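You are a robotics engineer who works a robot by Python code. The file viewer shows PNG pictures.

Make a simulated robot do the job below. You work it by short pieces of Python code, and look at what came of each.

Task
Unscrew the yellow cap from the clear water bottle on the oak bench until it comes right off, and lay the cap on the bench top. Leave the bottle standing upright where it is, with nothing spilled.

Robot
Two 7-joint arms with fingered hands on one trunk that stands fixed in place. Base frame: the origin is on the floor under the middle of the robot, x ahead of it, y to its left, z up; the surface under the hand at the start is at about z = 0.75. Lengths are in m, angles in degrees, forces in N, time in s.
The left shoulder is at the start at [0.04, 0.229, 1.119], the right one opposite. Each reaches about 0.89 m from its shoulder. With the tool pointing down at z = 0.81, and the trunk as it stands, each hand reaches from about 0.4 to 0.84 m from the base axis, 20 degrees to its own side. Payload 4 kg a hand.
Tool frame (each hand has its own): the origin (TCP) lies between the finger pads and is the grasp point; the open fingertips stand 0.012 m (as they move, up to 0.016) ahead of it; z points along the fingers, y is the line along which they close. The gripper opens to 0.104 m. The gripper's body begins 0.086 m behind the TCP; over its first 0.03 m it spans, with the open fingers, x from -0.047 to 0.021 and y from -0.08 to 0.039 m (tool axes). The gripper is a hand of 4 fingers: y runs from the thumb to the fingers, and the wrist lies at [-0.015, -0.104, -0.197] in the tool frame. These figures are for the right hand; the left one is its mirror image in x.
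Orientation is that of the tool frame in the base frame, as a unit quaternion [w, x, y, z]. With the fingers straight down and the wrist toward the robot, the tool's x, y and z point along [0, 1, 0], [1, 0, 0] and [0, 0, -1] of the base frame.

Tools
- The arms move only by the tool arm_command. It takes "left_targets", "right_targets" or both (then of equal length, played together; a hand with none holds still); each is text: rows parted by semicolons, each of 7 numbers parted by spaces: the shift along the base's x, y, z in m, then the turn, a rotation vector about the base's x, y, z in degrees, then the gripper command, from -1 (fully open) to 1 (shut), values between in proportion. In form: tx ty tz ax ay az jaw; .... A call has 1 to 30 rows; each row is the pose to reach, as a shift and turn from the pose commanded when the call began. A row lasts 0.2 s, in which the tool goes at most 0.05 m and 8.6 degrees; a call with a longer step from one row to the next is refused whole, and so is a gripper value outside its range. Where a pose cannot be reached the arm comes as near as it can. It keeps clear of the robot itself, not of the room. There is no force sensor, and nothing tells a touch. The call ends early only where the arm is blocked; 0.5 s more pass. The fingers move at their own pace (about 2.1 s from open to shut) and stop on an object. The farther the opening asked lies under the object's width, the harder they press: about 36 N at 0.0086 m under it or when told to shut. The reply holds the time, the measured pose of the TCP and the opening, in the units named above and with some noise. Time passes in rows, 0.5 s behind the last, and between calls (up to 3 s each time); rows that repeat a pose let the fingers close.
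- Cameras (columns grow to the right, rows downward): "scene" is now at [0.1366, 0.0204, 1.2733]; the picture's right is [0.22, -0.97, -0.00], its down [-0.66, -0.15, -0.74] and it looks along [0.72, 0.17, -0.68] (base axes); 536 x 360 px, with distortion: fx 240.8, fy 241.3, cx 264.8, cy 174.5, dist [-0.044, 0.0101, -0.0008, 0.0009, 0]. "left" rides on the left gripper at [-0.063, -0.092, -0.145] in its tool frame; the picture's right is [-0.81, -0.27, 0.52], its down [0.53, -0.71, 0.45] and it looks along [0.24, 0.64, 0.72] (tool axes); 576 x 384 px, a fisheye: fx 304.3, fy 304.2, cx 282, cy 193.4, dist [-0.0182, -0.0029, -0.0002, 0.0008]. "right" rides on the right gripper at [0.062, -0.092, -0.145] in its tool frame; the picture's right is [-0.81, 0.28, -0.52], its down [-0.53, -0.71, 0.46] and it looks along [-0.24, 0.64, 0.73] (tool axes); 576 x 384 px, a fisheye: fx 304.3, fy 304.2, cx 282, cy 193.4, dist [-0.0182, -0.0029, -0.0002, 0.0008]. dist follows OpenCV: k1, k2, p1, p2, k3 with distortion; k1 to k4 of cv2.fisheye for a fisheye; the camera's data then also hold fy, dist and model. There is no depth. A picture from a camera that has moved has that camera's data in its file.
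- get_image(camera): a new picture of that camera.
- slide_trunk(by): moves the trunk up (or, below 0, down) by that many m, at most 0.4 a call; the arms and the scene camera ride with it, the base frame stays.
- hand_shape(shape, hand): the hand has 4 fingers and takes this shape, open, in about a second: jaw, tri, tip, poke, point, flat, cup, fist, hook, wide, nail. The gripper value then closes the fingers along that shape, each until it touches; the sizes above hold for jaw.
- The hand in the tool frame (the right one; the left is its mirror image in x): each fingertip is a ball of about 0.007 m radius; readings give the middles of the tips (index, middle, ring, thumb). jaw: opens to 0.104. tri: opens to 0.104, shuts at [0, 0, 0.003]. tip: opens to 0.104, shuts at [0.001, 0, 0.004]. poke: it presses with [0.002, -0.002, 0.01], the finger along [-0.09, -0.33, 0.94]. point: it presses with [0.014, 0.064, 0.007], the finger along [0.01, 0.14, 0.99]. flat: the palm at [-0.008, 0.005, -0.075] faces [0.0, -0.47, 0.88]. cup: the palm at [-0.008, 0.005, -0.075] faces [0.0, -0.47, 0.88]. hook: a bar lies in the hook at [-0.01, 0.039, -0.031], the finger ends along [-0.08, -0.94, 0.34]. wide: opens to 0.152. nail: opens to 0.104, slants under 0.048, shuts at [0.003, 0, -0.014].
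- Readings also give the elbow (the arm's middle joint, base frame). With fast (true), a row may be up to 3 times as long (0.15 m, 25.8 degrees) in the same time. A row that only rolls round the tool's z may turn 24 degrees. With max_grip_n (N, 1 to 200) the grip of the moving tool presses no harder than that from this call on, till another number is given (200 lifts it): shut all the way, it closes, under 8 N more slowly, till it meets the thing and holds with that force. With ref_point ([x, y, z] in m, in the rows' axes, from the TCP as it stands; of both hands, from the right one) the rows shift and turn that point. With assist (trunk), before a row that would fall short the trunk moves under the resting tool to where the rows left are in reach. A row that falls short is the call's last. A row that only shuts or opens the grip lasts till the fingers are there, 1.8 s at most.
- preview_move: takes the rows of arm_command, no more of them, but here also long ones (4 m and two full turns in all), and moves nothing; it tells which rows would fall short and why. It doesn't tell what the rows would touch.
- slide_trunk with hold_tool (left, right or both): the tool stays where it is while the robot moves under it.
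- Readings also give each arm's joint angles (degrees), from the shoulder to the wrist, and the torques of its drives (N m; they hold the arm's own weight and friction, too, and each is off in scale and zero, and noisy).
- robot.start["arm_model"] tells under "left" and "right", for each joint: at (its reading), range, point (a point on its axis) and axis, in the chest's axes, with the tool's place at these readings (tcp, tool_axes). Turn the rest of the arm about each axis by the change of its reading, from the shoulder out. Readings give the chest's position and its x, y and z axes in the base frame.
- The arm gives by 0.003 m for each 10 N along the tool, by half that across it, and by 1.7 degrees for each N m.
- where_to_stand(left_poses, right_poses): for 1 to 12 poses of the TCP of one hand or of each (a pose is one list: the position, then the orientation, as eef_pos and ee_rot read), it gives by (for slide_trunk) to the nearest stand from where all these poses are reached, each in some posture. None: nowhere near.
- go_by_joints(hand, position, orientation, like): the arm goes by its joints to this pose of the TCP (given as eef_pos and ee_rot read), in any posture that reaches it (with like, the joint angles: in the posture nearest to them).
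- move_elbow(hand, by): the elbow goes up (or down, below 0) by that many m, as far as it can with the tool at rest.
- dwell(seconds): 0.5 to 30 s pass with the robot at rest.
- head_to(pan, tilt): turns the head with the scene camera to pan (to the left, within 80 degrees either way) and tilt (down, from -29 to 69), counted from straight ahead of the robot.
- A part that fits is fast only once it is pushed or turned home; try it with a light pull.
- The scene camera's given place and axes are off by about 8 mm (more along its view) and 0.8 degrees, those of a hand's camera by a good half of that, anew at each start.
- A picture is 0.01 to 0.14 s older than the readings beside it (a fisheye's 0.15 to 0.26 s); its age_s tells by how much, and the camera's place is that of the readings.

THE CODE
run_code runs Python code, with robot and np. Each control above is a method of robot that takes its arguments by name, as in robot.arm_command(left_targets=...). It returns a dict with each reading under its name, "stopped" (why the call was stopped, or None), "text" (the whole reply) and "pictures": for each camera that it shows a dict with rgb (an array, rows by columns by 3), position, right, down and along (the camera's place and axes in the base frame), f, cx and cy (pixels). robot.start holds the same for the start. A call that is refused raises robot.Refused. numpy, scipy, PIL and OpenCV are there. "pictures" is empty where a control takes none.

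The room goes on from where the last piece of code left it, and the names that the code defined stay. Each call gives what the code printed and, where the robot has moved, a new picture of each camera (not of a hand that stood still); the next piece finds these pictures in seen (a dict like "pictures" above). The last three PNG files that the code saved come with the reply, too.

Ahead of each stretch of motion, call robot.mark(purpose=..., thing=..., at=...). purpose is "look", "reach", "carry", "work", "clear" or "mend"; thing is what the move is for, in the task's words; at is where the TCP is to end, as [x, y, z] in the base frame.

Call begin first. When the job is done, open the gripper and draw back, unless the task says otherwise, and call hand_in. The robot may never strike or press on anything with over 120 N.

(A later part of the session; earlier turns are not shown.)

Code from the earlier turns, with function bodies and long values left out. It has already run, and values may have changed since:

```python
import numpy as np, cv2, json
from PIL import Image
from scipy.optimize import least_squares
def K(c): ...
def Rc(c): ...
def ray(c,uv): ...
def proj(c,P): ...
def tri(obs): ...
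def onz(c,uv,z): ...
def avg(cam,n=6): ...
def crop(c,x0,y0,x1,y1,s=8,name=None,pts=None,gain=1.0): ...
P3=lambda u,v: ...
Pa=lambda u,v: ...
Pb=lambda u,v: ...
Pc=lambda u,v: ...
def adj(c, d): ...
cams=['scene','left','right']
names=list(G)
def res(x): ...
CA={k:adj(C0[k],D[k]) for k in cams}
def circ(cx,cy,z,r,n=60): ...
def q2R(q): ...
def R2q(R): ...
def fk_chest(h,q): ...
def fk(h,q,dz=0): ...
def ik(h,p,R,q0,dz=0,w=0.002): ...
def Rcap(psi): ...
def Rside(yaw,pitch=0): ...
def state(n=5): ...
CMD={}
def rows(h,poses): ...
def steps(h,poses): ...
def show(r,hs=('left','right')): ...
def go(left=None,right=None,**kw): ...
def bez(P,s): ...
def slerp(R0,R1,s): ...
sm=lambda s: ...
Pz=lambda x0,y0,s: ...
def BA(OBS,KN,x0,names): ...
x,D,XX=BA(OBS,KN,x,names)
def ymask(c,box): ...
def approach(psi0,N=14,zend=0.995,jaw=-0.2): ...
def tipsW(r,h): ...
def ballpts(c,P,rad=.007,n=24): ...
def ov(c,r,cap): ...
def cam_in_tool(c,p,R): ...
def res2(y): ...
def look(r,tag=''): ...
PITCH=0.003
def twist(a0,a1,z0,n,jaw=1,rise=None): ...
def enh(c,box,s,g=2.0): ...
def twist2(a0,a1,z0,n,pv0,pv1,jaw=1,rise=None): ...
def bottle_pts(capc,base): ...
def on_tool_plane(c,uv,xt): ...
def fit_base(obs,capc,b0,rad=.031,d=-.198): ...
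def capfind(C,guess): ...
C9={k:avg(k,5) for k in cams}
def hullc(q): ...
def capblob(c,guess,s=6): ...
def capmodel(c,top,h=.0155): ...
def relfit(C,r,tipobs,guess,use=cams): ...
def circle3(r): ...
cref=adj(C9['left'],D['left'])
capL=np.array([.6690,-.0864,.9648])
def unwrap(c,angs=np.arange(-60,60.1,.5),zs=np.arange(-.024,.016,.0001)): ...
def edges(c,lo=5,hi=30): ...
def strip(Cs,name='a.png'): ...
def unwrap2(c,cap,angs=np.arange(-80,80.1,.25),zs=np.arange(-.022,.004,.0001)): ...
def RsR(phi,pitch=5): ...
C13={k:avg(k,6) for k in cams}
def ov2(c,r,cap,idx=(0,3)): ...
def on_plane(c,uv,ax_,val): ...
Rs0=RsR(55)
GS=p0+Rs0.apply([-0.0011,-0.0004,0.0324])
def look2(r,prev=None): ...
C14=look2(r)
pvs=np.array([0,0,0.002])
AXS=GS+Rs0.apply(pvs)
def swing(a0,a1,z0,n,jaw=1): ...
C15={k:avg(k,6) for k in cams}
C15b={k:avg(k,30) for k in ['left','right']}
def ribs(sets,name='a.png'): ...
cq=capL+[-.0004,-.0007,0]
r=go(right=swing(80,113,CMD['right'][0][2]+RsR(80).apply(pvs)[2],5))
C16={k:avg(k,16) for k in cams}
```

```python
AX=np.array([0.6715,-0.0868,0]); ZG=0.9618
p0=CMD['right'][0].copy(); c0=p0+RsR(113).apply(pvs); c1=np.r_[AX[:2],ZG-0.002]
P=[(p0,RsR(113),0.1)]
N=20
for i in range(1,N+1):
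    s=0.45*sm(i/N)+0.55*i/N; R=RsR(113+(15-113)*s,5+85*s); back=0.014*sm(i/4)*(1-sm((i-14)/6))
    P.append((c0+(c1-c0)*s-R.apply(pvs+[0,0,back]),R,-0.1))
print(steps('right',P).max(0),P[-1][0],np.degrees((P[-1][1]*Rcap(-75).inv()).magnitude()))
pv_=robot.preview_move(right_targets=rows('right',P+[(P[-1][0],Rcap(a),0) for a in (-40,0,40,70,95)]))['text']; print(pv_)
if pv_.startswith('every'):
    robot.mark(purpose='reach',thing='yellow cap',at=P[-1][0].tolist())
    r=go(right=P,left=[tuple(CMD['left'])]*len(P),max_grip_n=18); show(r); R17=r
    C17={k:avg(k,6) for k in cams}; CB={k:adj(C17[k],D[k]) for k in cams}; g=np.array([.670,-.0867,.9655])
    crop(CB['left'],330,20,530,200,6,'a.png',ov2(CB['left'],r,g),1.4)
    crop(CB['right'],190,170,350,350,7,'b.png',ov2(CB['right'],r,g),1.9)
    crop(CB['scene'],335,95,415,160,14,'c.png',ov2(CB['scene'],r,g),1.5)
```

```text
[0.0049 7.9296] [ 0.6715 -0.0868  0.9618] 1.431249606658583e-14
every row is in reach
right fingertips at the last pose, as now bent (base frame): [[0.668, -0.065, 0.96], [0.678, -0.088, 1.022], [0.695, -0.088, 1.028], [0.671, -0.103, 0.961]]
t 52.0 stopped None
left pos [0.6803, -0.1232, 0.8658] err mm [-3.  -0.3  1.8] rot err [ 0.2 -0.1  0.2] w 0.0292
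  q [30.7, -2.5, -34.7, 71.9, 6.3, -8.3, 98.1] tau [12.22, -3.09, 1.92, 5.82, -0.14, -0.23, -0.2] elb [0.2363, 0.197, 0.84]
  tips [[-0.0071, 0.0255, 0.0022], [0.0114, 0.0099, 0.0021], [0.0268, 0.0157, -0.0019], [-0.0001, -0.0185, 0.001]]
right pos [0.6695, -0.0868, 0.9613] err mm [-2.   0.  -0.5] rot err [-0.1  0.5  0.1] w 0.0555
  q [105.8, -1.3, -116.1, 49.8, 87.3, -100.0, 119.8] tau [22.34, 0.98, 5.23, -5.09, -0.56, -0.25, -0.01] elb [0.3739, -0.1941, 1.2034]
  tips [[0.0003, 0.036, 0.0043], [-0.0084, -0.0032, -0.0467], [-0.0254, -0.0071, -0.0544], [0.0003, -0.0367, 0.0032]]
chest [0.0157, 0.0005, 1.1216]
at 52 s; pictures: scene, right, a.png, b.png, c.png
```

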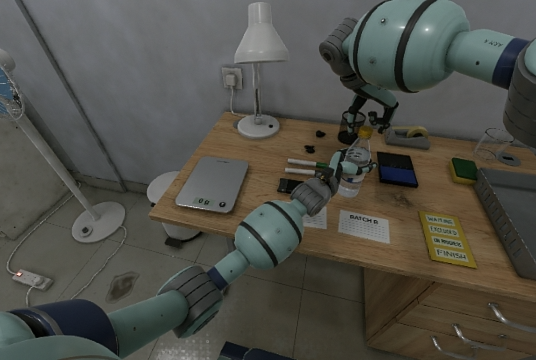

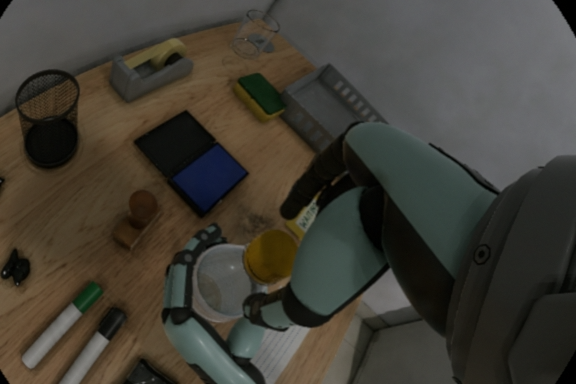

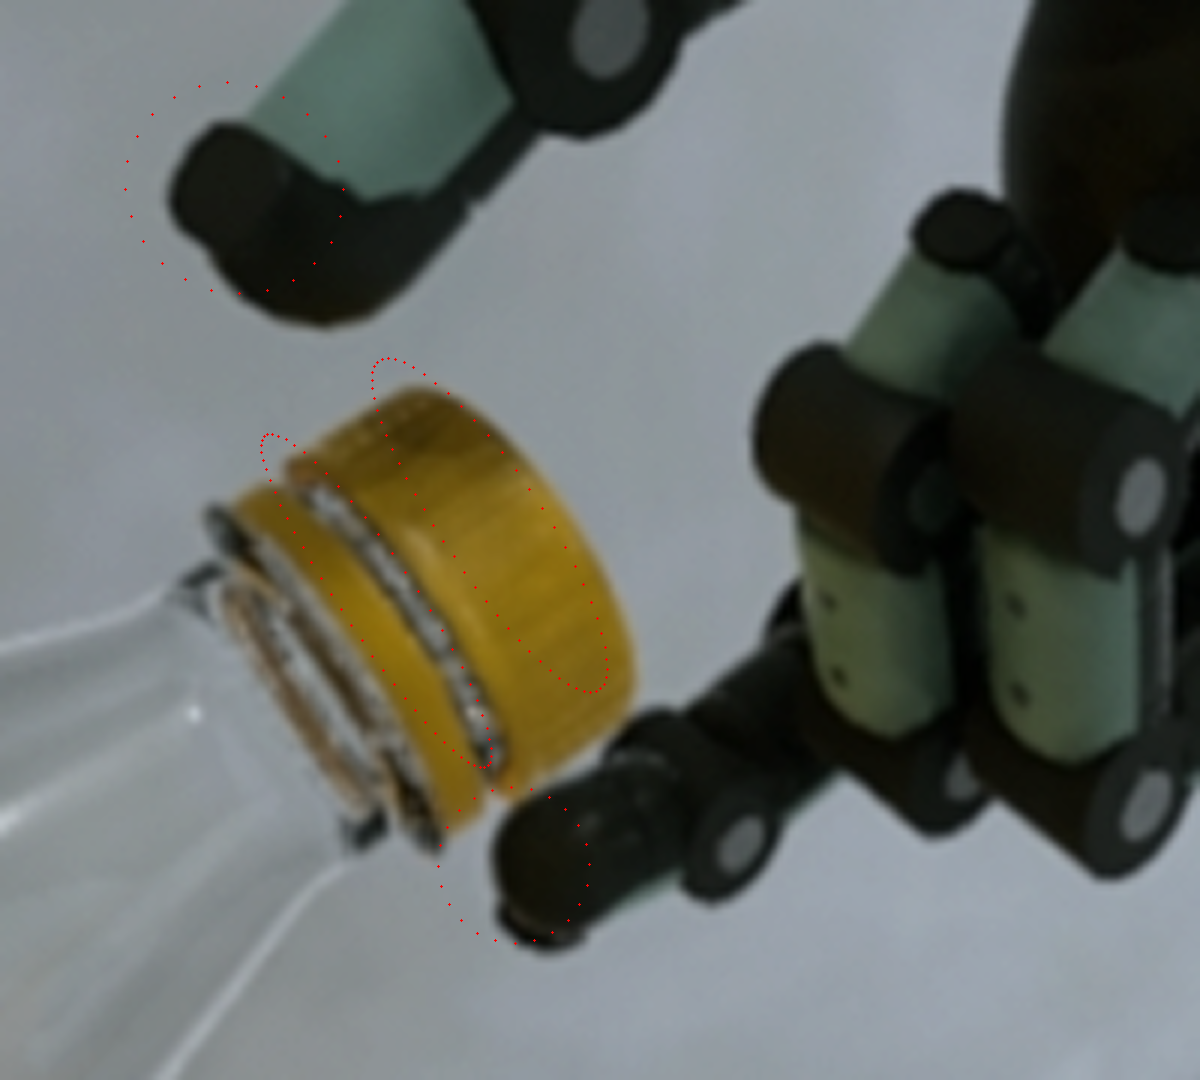

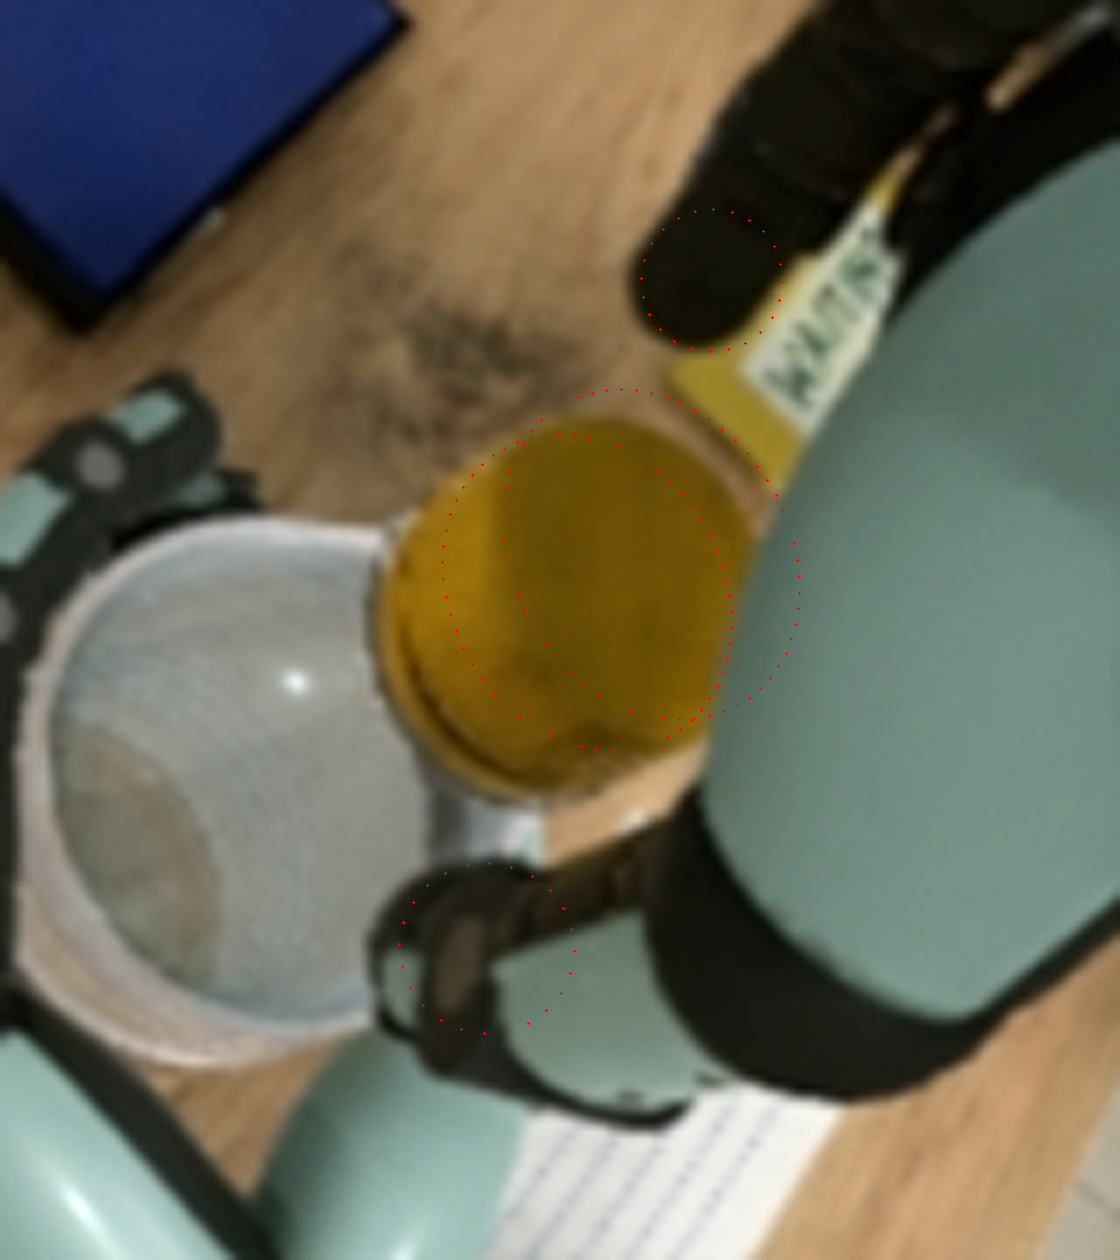

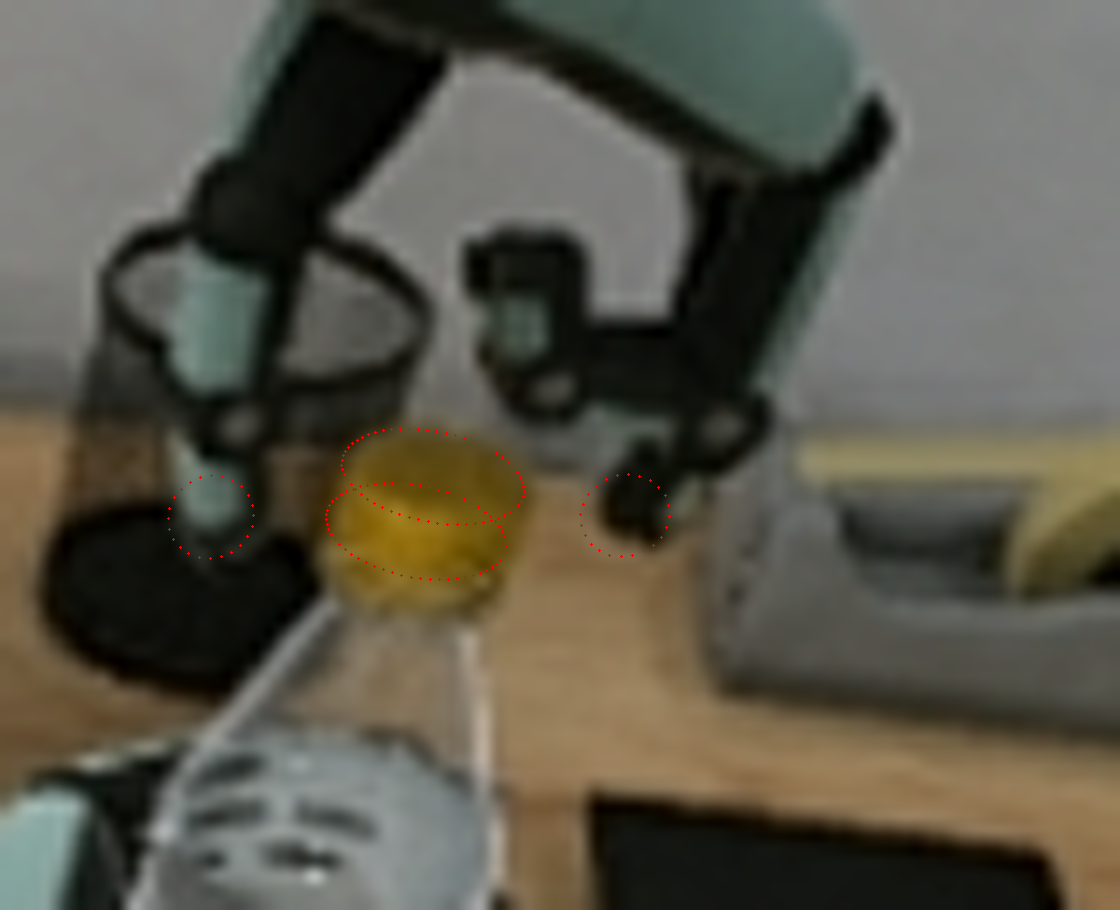

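```python
AX=np.array([0.6712,-0.0858,0]); pv0=np.array([0.0004,0,0]); PITCH=0.0033
G0=np.r_[AX[:2],ZG]-Rcap(-75).apply(pv0)
robot.mark(purpose='work',thing='yellow cap',at=G0.tolist())
P=[(G0,Rcap(-75),0.15),(G0,Rcap(-75),1)]+twist2(-75,95,ZG,20,pv0,pv0,jaw=1,rise=0.0018)
print(steps('right',P).max(0))
r=go(right=P,max_grip_n=18); show(r); R18=r
C18={k:avg(k,8) for k in cams}
for C in (C13,C16,C17,C18): print(edges(C['left'],-45,-25)[:4],edges(C['left'],-25,-5)[:4],edges(C['left'],5,25)[:4])
Image.fromarray(np.hstack([crop(C[ 'left'],340,30,490,190,5,None,None,1.4) for C in (C17,C18)])).save('a.png')
crop(C18['right'],190,170,350,350,6,'b.png',None,1.9);
```

```text
[0.0011 8.5   ]
t 58.2 stopped None
left pos [0.6805, -0.1229, 0.8654] err mm [-2.8 -0.   1.4] rot err [ 0.4 -0.1  0.2] w 0.0288
  q [30.7, -2.6, -34.5, 72.1, 6.1, -8.7, 98.1] tau [12.59, -3.15, 2.43, 5.86, -0.16, -0.05, -0.15] elb [0.2369, 0.1952, 0.8373]
  tips [[-0.0065, 0.0252, 0.003], [0.0101, 0.0109, 0.0027], [0.0284, 0.0169, -0.0013], [0.0, -0.0198, 0.0015]]
right pos [0.6692, -0.0854, 0.9638] err mm [-2.4  0.4  0.2] rot err [ 0.3 -0.1  0.3] w 0.0257
  q [90.9, 14.8, -78.8, 39.1, 116.5, -84.7, -70.9] tau [22.94, -0.87, 5.63, -0.07, 0.67, 0.13, 0.02] elb [0.384, -0.2889, 1.1325]
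  tips [[0.0004, 0.0186, 0.0038], [-0.0086, -0.0021, -0.0591], [-0.0252, -0.005, -0.0644], [0.0013, -0.0187, 0.0027]]
chest [0.015, 0.0006, 1.1196]
[-17.28 -13.45 -11.89  -0.26] [-17.28 -13.23 -11.77   0.07] [-17.27 -12.94 -11.67   0.24]
[-17.08 -13.16 -11.22   0.58] [-17.06 -12.85 -11.09   0.88] [-17.03 -12.71 -10.94   0.97]
[-16.93 -13.55 -11.11   0.16] [-16.88 -13.02 -10.92   0.69] [-16.78 -12.79 -10.74   1.07]
[-16.74 -13.    -8.91   2.56] [-16.67 -12.71  -9.39   2.95] [-16.57 -12.55  -9.29   3.32]
at 58 s; pictures: scene, right, a.png, b.png
```

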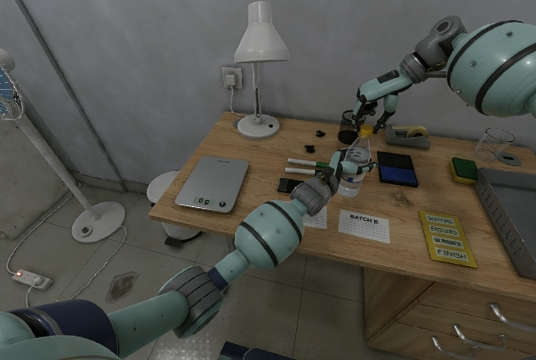

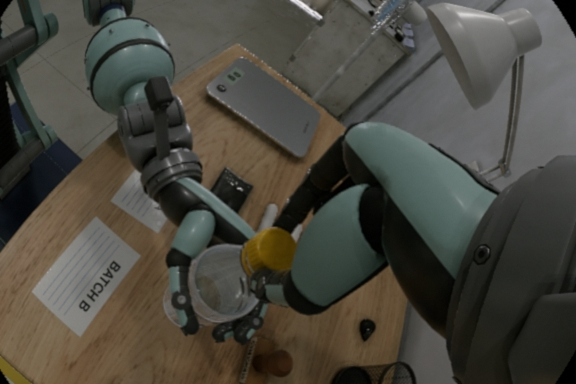

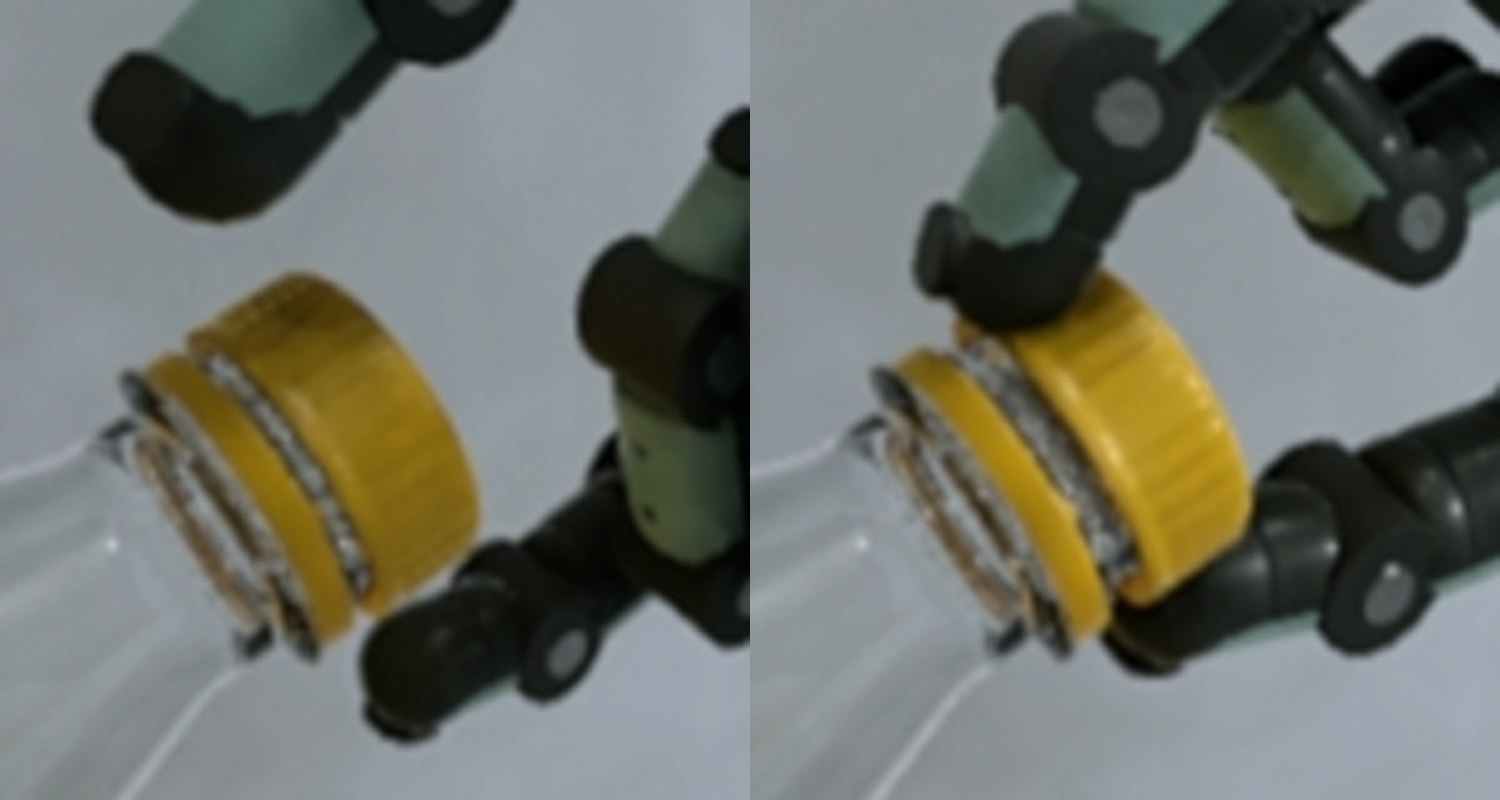

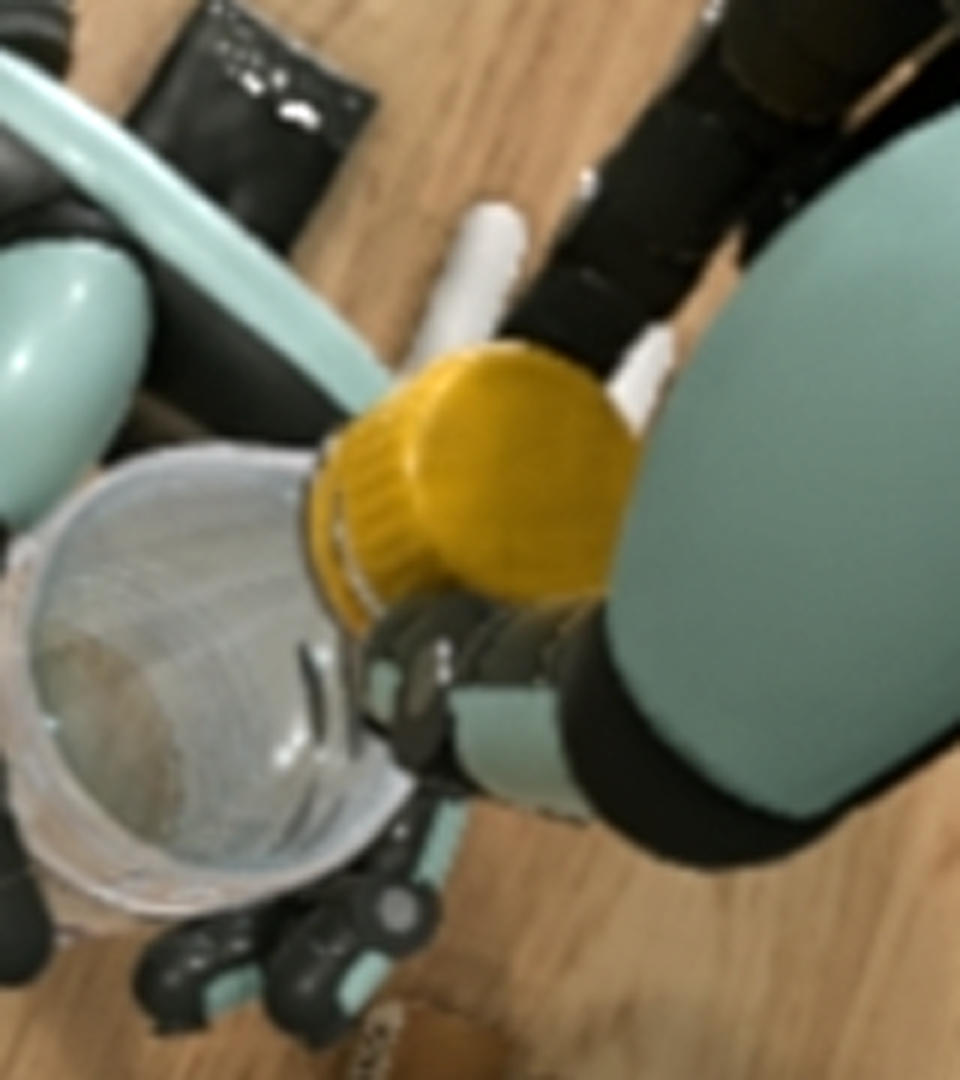

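```python
def regrip_stroke(znew,rise,bias,a_from=95,a0=-75,a1=95):
    p=CMD['right'][0].copy(); P=[(p,Rcap(a_from),-0.05)]
    w=np.cumsum([8,15,20,22,22,22,22,18,14,7]); w=w/w[-1]
    P+=[(p,Rcap(a_from+(a0-a_from)*s),-0.05) for s in w]
    G=np.r_[AX[:2],znew]-Rcap(a0).apply(pv0)
    P+=[(G,Rcap(a0),0.15),(G,Rcap(a0),1)]
    T=twist2(a0,a1,znew,20,pv0,pv0,jaw=1,rise=rise)
    T=[(p_+[0,0,bias*sm((i-12)/7)],R,j) for i,(p_,R,j) in enumerate(T)]
    return P[:-2],P[-2:]+T
A_,B_=regrip_stroke(ZG+0.0027,0.0019,0.0015)
robot.mark(purpose='work',thing='yellow cap',at=B_[-1][0].tolist())
r=go(right=A_+B_[:1]); show(r,['right'])
C19a={'left':avg('left',6)}; print('let go',edges(C19a['left'],-25,-5)[:4],edges(C19a['left'],5,25)[:4])
if r['stopped'] is None:
    r=go(right=B_[1:],max_grip_n=18); show(r); R19=r
C19={k:avg(k,8) for k in cams}
for C in (C17,C18,C19): print(edges(C['left'],-45,-25)[:4],edges(C['left'],-25,-5)[:4],edges(C['left'],5,25)[:4])
Image.fromarray(np.hstack([crop(C[ 'left'],340,30,490,190,5,None,None,1.4) for C in (C19a,C19)])).save('a.png')
crop(C19['right'],190,170,350,350,6,'b.png',None,1.9);
```

```text
t 62.5 stopped None
right pos [0.6689, -0.0856, 0.9655] err mm [-1.9  0.3  1. ] rot err [-0.3  0.3 -0.2] w 0.0432
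  q [101.0, 0.4, -103.3, 49.9, 74.5, -106.7, 119.0] tau [22.54, 0.46, 5.55, -3.63, -0.62, -0.32, -0.01] elb [0.3813, -0.2007, 1.1768]
  tips [[0.0004, 0.0285, 0.0047], [-0.009, -0.0043, -0.0467], [-0.0255, -0.0069, -0.0563], [0.0004, -0.029, 0.0034]]
chest [0.015, 0.0001, 1.1176]
let go [-16.45 -12.73  -9.25   2.94] [-16.34 -12.47  -9.14   3.34]
t 67.8 stopped None
left pos [0.6812, -0.1227, 0.8652] err mm [-2.1  0.2  1.2] rot err [ 0.3 -0.   0.2] w 0.0296
  q [30.7, -2.7, -34.5, 71.6, 7.0, -8.1, 97.2] tau [12.56, -3.11, 1.9, 6.34, 0.02, 0.07, -0.1] elb [0.236, 0.1948, 0.8377]
  tips [[-0.0077, 0.0244, 0.0018], [0.0101, 0.0109, 0.0027], [0.0268, 0.0166, -0.0014], [-0.0008, -0.0179, 0.0017]]
right pos [0.6688, -0.0851, 0.9696] err mm [-2.8  0.7  1.7] rot err [0.3 0.1 0.3] w 0.0263
  q [90.2, 14.6, -75.7, 39.1, 113.9, -85.9, -70.3] tau [23.26, -0.32, 5.81, -0.16, 0.72, 0.05, 0.04] elb [0.3798, -0.2873, 1.1316]
  tips [[-0.0001, 0.0186, 0.0037], [-0.0081, -0.0013, -0.058], [-0.025, -0.0042, -0.0667], [0.0002, -0.0225, 0.003]]
chest [0.0153, 0.0006, 1.1217]
[-16.93 -13.55 -11.11   0.16] [-16.88 -13.02 -10.92   0.69] [-16.78 -12.79 -10.74   1.07]
[-16.74 -13.    -8.91   2.56] [-16.67 -12.71  -9.39   2.95] [-16.57 -12.55  -9.29   3.32]
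[-16.25 -12.65  -4.57   6.75] [-16.22 -12.51  -4.6    7.35] [-16.11 -12.39  -4.81   7.66]
at 68 s; pictures: scene, right, a.png, b.png
```

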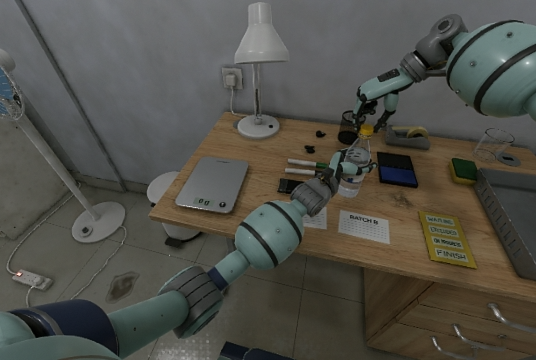

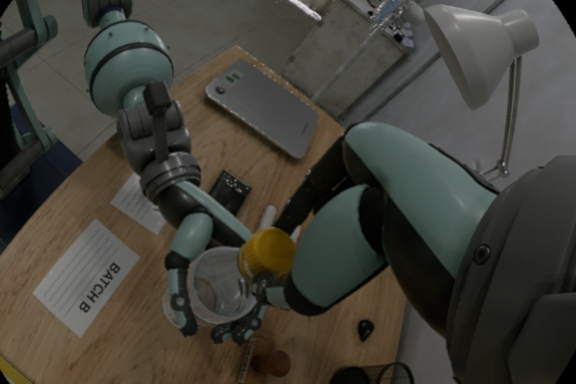

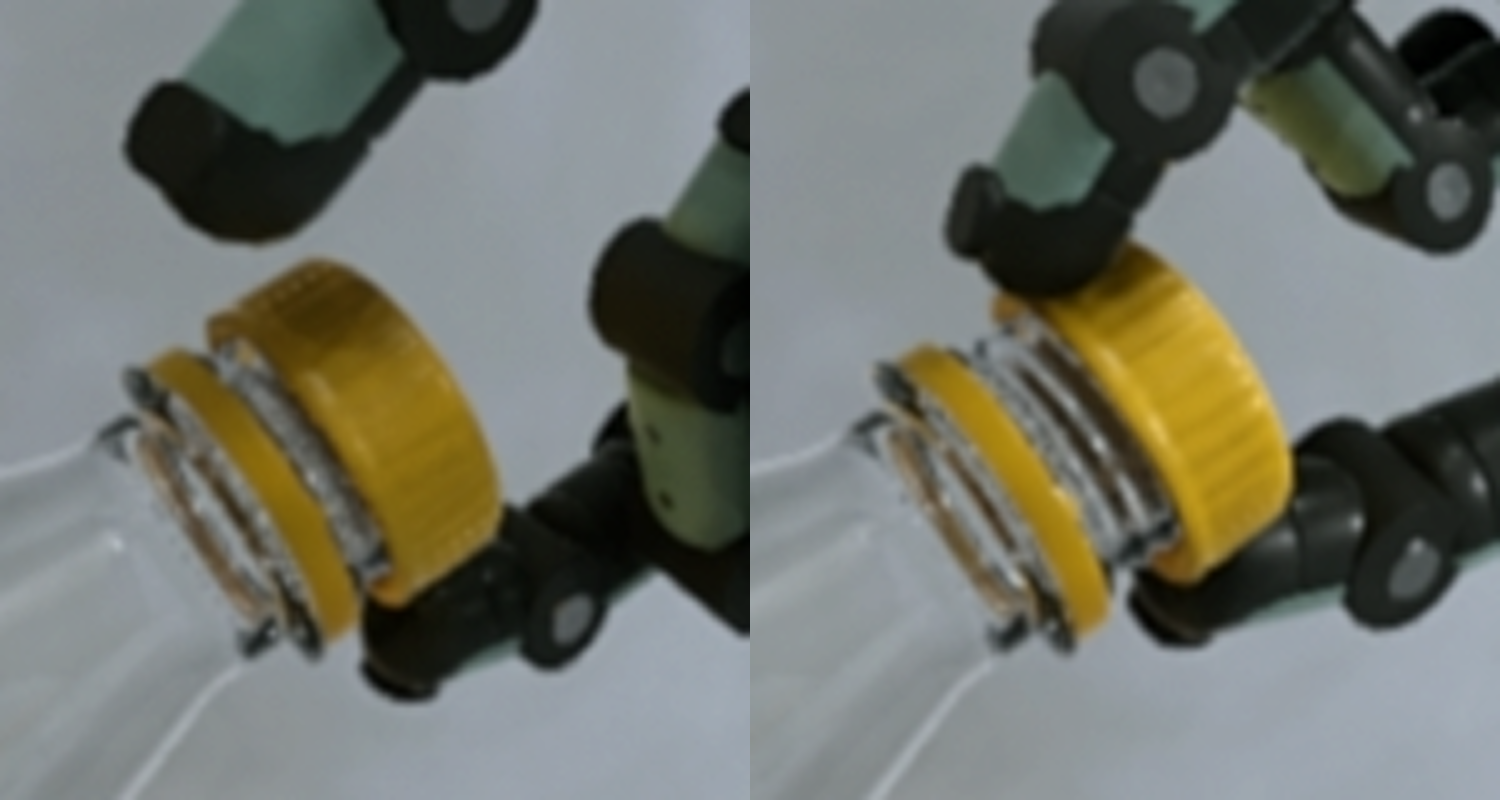

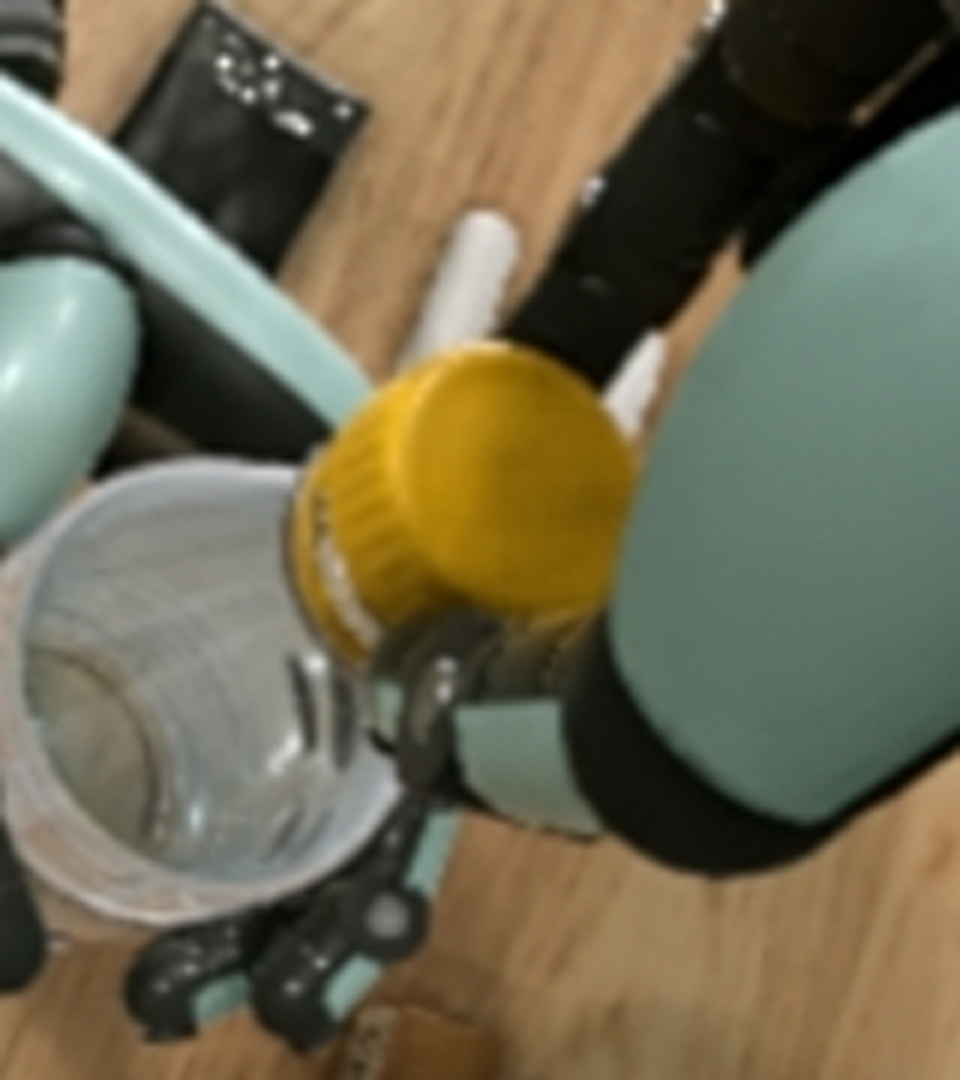

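```python
p0=CMD['right'][0].copy()
robot.mark(purpose='carry',thing='yellow cap',at=[0.585,-0.238,0.764])
r=go(right=[(p0+[0,0,dz],Rcap(95),1) for dz in (0.003,0.008,0.015,0.022)],max_grip_n=18); show(r); R20=r
C20={k:avg(k,6) for k in cams}
crop(C20['left'],330,0,560,200,5,'a.png',None,1.4)
print('stain',onz(CA['right'],Pc(1110,870),.754))
SPOT=np.array([0.585,-0.238])
crop(CA['right'],40,150,280,370,5,'b.png',proj(CA['right'],np.vstack([circ(*SPOT,.754,.015),circ(*SPOT,.754,.04)])),1.5);
```

```text
t 69.1 stopped None
left pos [0.6811, -0.1227, 0.8652] err mm [-2.2  0.2  1.2] rot err [ 0.3 -0.   0.2] w 0.0296
  q [30.7, -2.6, -34.6, 71.6, 7.0, -8.1, 97.2] tau [12.41, -3.05, 2.03, 6.47, -0.11, -0.04, -0.16] elb [0.236, 0.1948, 0.8377]
  tips [[-0.0077, 0.0244, 0.0018], [0.0101, 0.0109, 0.0027], [0.0268, 0.0166, -0.0014], [-0.0008, -0.0179, 0.0017]]
right pos [0.6697, -0.0851, 0.9908] err mm [-1.9  0.7  0.9] rot err [0.2 0.1 0.2] w 0.0266
  q [92.1, 13.7, -74.9, 37.4, 113.6, -87.8, -69.6] tau [23.1, -0.46, 5.98, -0.61, 0.71, 0.2, -0.01] elb [0.3779, -0.2832, 1.1426]
  tips [[-0.0001, 0.0186, 0.0037], [-0.0081, -0.0013, -0.058], [-0.025, -0.0042, -0.0667], [0.0002, -0.0225, 0.003]]
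chest [0.0152, 0.0006, 1.1217]
stain [ 0.6682 -0.2364  0.754 ]
at 69 s; pictures: scene, right, a.png, b.png
```

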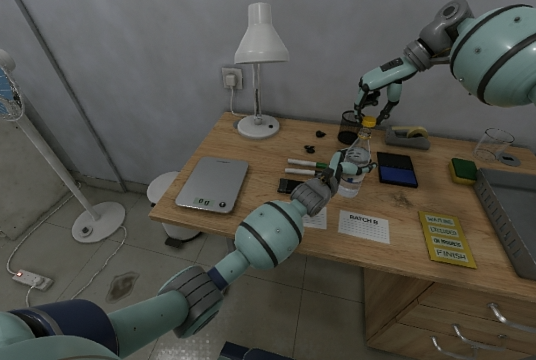

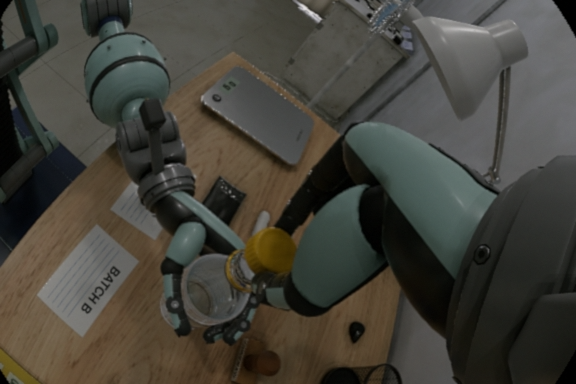

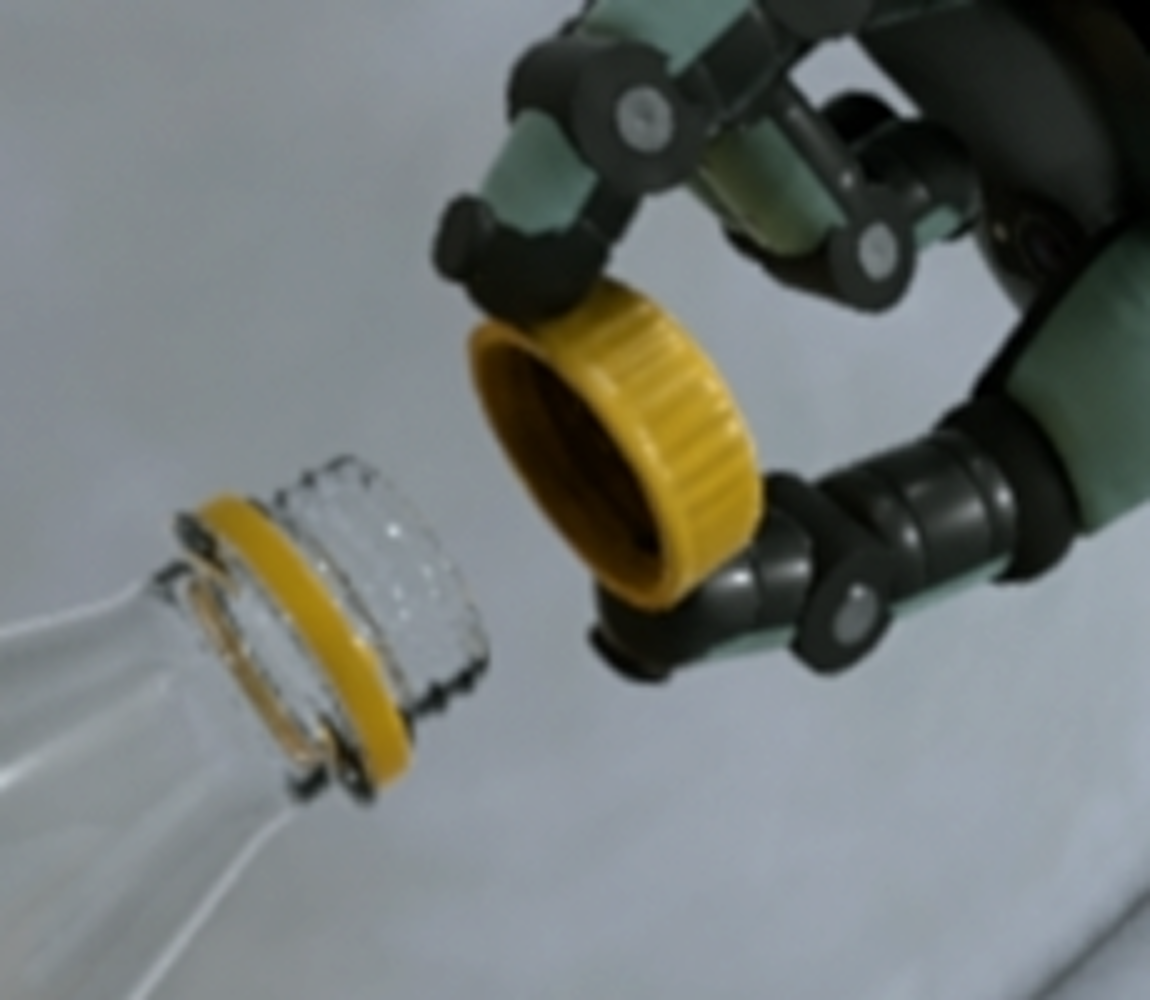

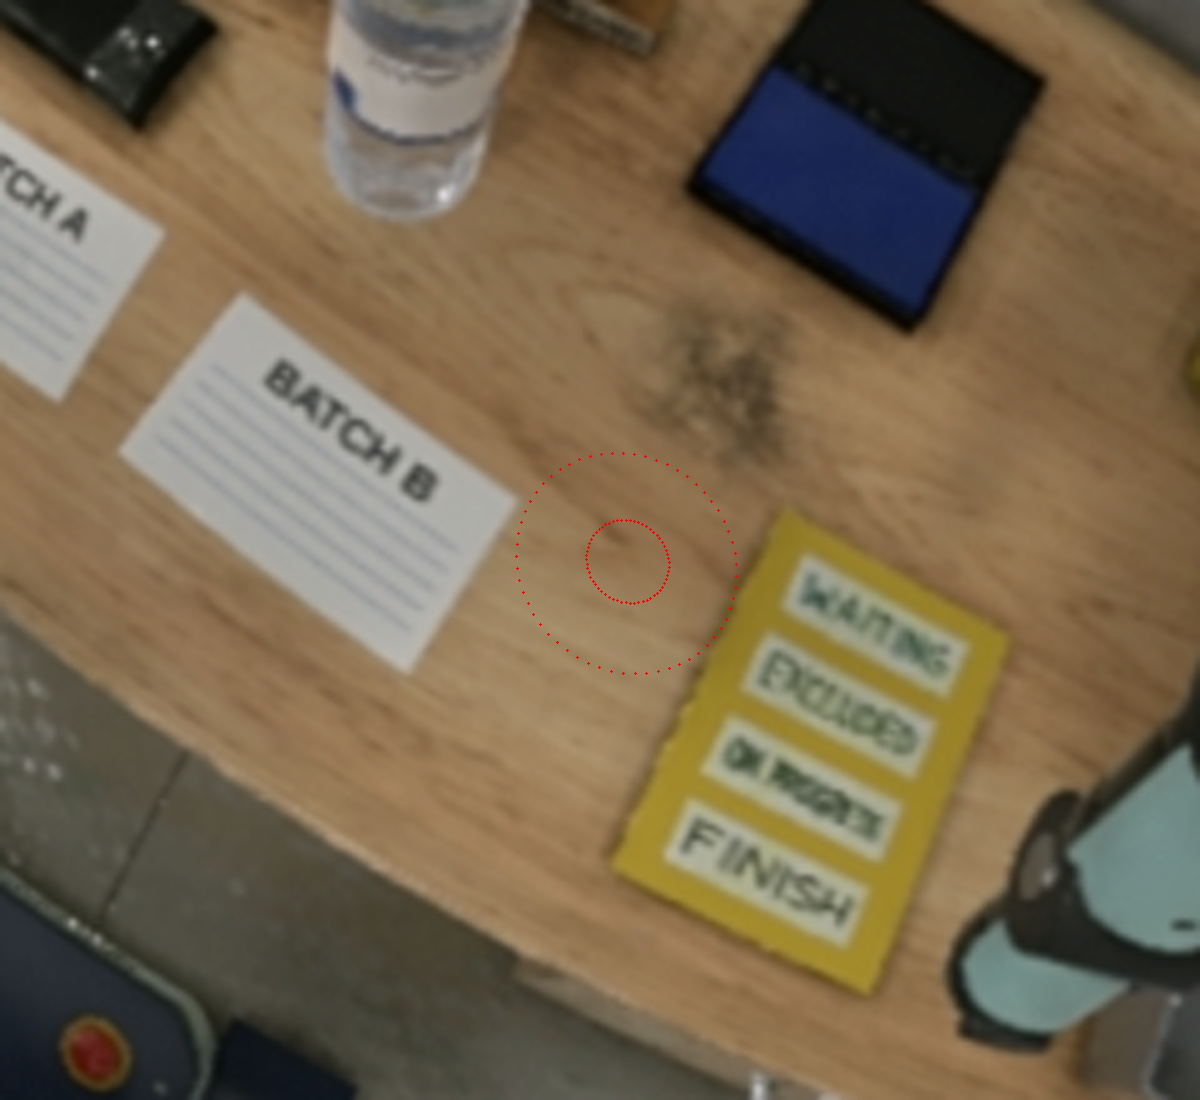

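```python
p0=CMD['right'][0].copy(); e=np.r_[SPOT+[0.0015,0],0.775]
ctrl=[p0,p0+[-0.04,-0.11,0.01],e+[0,0,0.15],e]; N=16
P=[(bez(ctrl,sm(i/N)*0.7+0.3*i/N),Rcap(95-80*sm(i/14)),1) for i in range(1,N+1)]
print(steps('right',P).max(0)); 
if steps('right',P).max(0)[1]>8.55: P=[(bez(ctrl,sm(i/N)*0.7+0.3*i/N),Rcap(95-80*sm(i/15)),1) for i in range(1,N+1)]
pv_=robot.preview_move(right_targets=rows('right',P+[(e-[0,0,.014],Rcap(15),1)]))['text']; print(pv_)
if pv_.startswith('every'):
    r=go(right=P,max_grip_n=18); show(r); R21=r
    C21={k:avg(k,6) for k in cams}; CB={k:adj(C21[k],D[k]) for k in cams}
    pts=np.array([XX[n] for n in names])
    crop(CB['right'],0,100,460,384,3,'a.png',proj(CB['right'],pts),1.5)
    crop(CB['scene'],350,170,450,260,10,'b.png',proj(CB['scene'],np.vstack([pts,tipsW(r,'right')])),1.5)
```

```text
[0.0258 8.5131]
every row is in reach
right fingertips at the last pose, as now bent (base frame): [[0.603, -0.233, 0.758], [0.585, -0.246, 0.821], [0.587, -0.263, 0.828], [0.563, -0.244, 0.759]]
t 73.2 stopped None
left pos [0.6811, -0.1226, 0.8652] err mm [-2.2  0.3  1.2] rot err [ 0.3 -0.   0.2] w 0.0295
  q [30.8, -2.6, -34.6, 71.9, 7.0, -8.5, 97.2] tau [12.78, -3.1, 2.03, 5.96, -0.03, 0.03, -0.12] elb [0.2373, 0.1943, 0.8398]
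  tips [[-0.0068, 0.025, 0.0028], [0.0101, 0.0109, 0.0027], [0.0268, 0.0166, -0.0014], [-0.0008, -0.0179, 0.0017]]
right pos [0.5863, -0.2379, 0.7763] err mm [-0.2  0.1  1.3] rot err [-0.3  0.2  0.1] w 0.0263
  q [76.8, 54.5, -96.0, 102.7, 49.6, -47.3, 49.4] tau [16.47, 2.58, 9.34, -0.46, -0.25, 0.46, 0.0] elb [0.2603, -0.4933, 1.0667]
  tips [[-0.0001, 0.0186, 0.0037], [-0.0081, -0.0013, -0.058], [-0.025, -0.0042, -0.0667], [0.0014, -0.0216, 0.0026]]
chest [0.0141, 0.0006, 1.119]
at 73 s; pictures: scene, right, a.png, b.png
```

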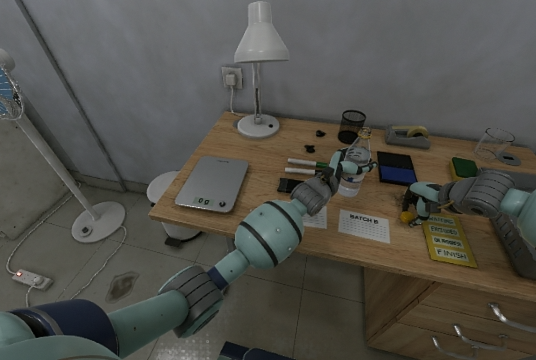

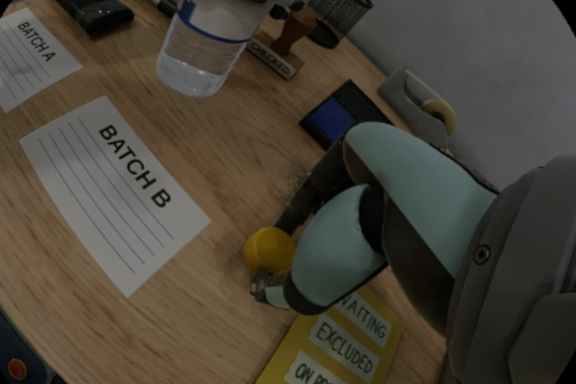

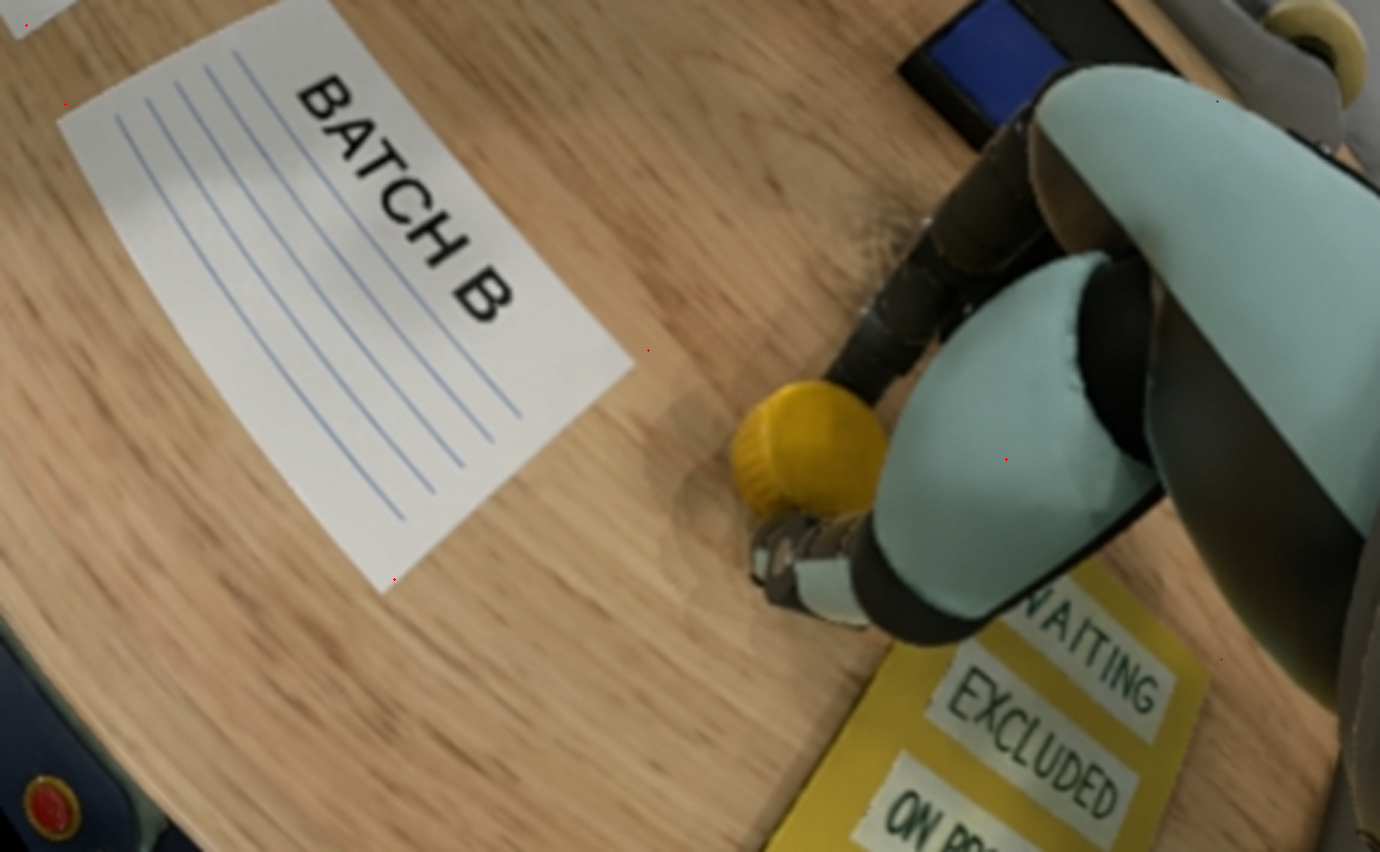

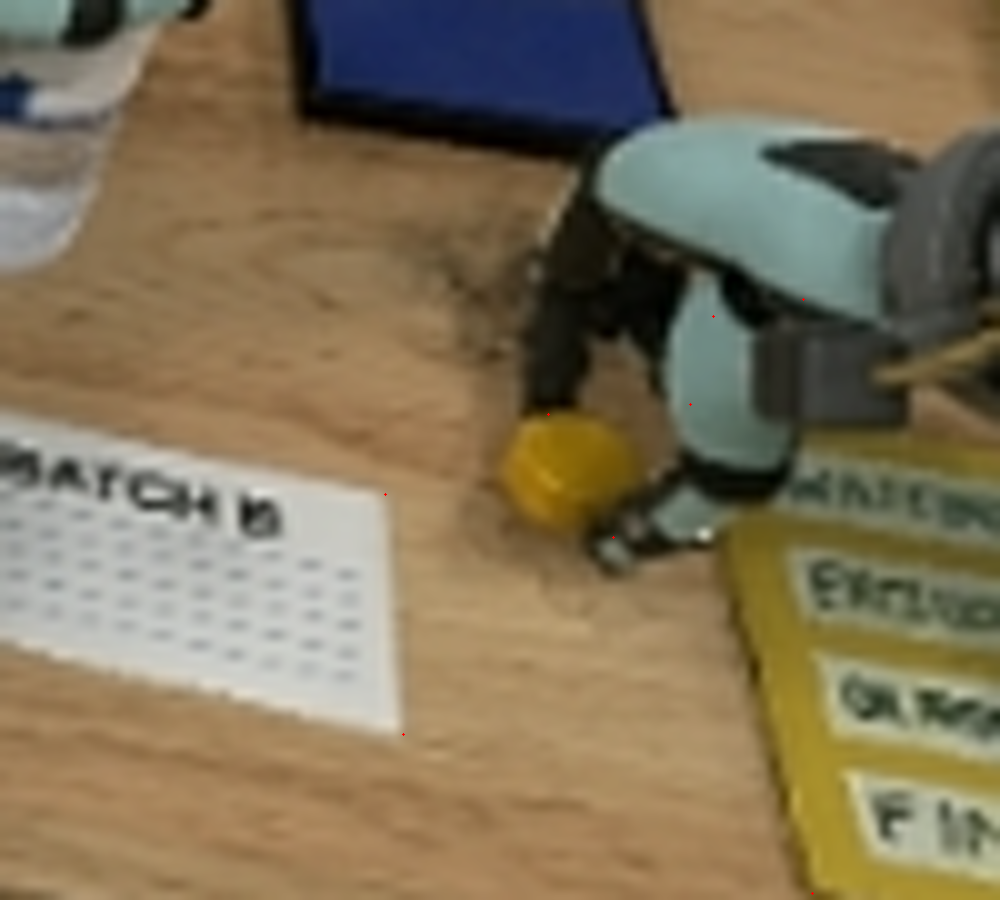

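```python
Pt=Pz(0,100,3)
obs={'B_bl':Pt(57,122),'B_tr':Pt(637,365),'B_br':Pt(384,595),'A_br':Pt(17,41),'B_tl':(105.5,95.5),'A_tr':(82,67)}
def f(d): return np.concatenate([proj(CB['right'],XX[n]+d)[0]-uv for n,uv in obs.items()])
s=least_squares(f,np.zeros(3),x_scale=1e-3); print(s.x,s.fun.round(1),'bench z',x[18]+s.x[2])
print([np.linalg.norm(XX[a]-XX[b]).round(4) for a,b in [('B_tl','B_tr'),('B_bl','B_br'),('B_tl','B_bl'),('B_tr','B_br')]])
```

```text
[-0.0032 -0.0006 -0.003 ] [-0.1 -0.1 -0.3  0.2 -0.   0.2  0.2  0.2 -0.7 -0.5  1.2  0.1] bench z 0.7509381915297548
[np.float64(0.1258), np.float64(0.1257), np.float64(0.0749), np.float64(0.0748)]
at 73 s; pictures: none, as the robot has not moved
```

```python
e2=np.r_[e[:2],0.7595]
robot.mark(purpose='carry',thing='yellow cap',at=e2.tolist())
r=go(right=[(np.r_[e[:2],z],Rcap(15),1) for z in (0.770,0.7645,0.7612,0.7595)],max_grip_n=18); show(r,['right']); R22=r
C22={k:avg(k,6) for k in ['right','scene']}
crop(C22['right'],200,190,350,340,6,'a.png',None,1.7); crop(C22['scene'],385,195,430,240,20,'b.png',None,1.6);
```

```text
t 74.5 stopped None
right pos [0.585, -0.2375, 0.7623] err mm [-1.5  0.5  2.8] rot err [-0.2 -0.1 -0.1] w 0.0265
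  q [75.0, 54.1, -96.0, 101.7, 47.8, -46.0, 50.2] tau [14.03, 1.96, 7.94, 0.07, -0.06, 0.3, 0.04] elb [0.2584, -0.4903, 1.0579]
  tips [[-0.0001, 0.0186, 0.0037], [-0.0081, -0.0013, -0.058], [-0.025, -0.0042, -0.0667], [-0.0007, -0.022, 0.003]]
chest [0.014, 0.0005, 1.119]
at 74 s; pictures: scene, right, a.png, b.png
```

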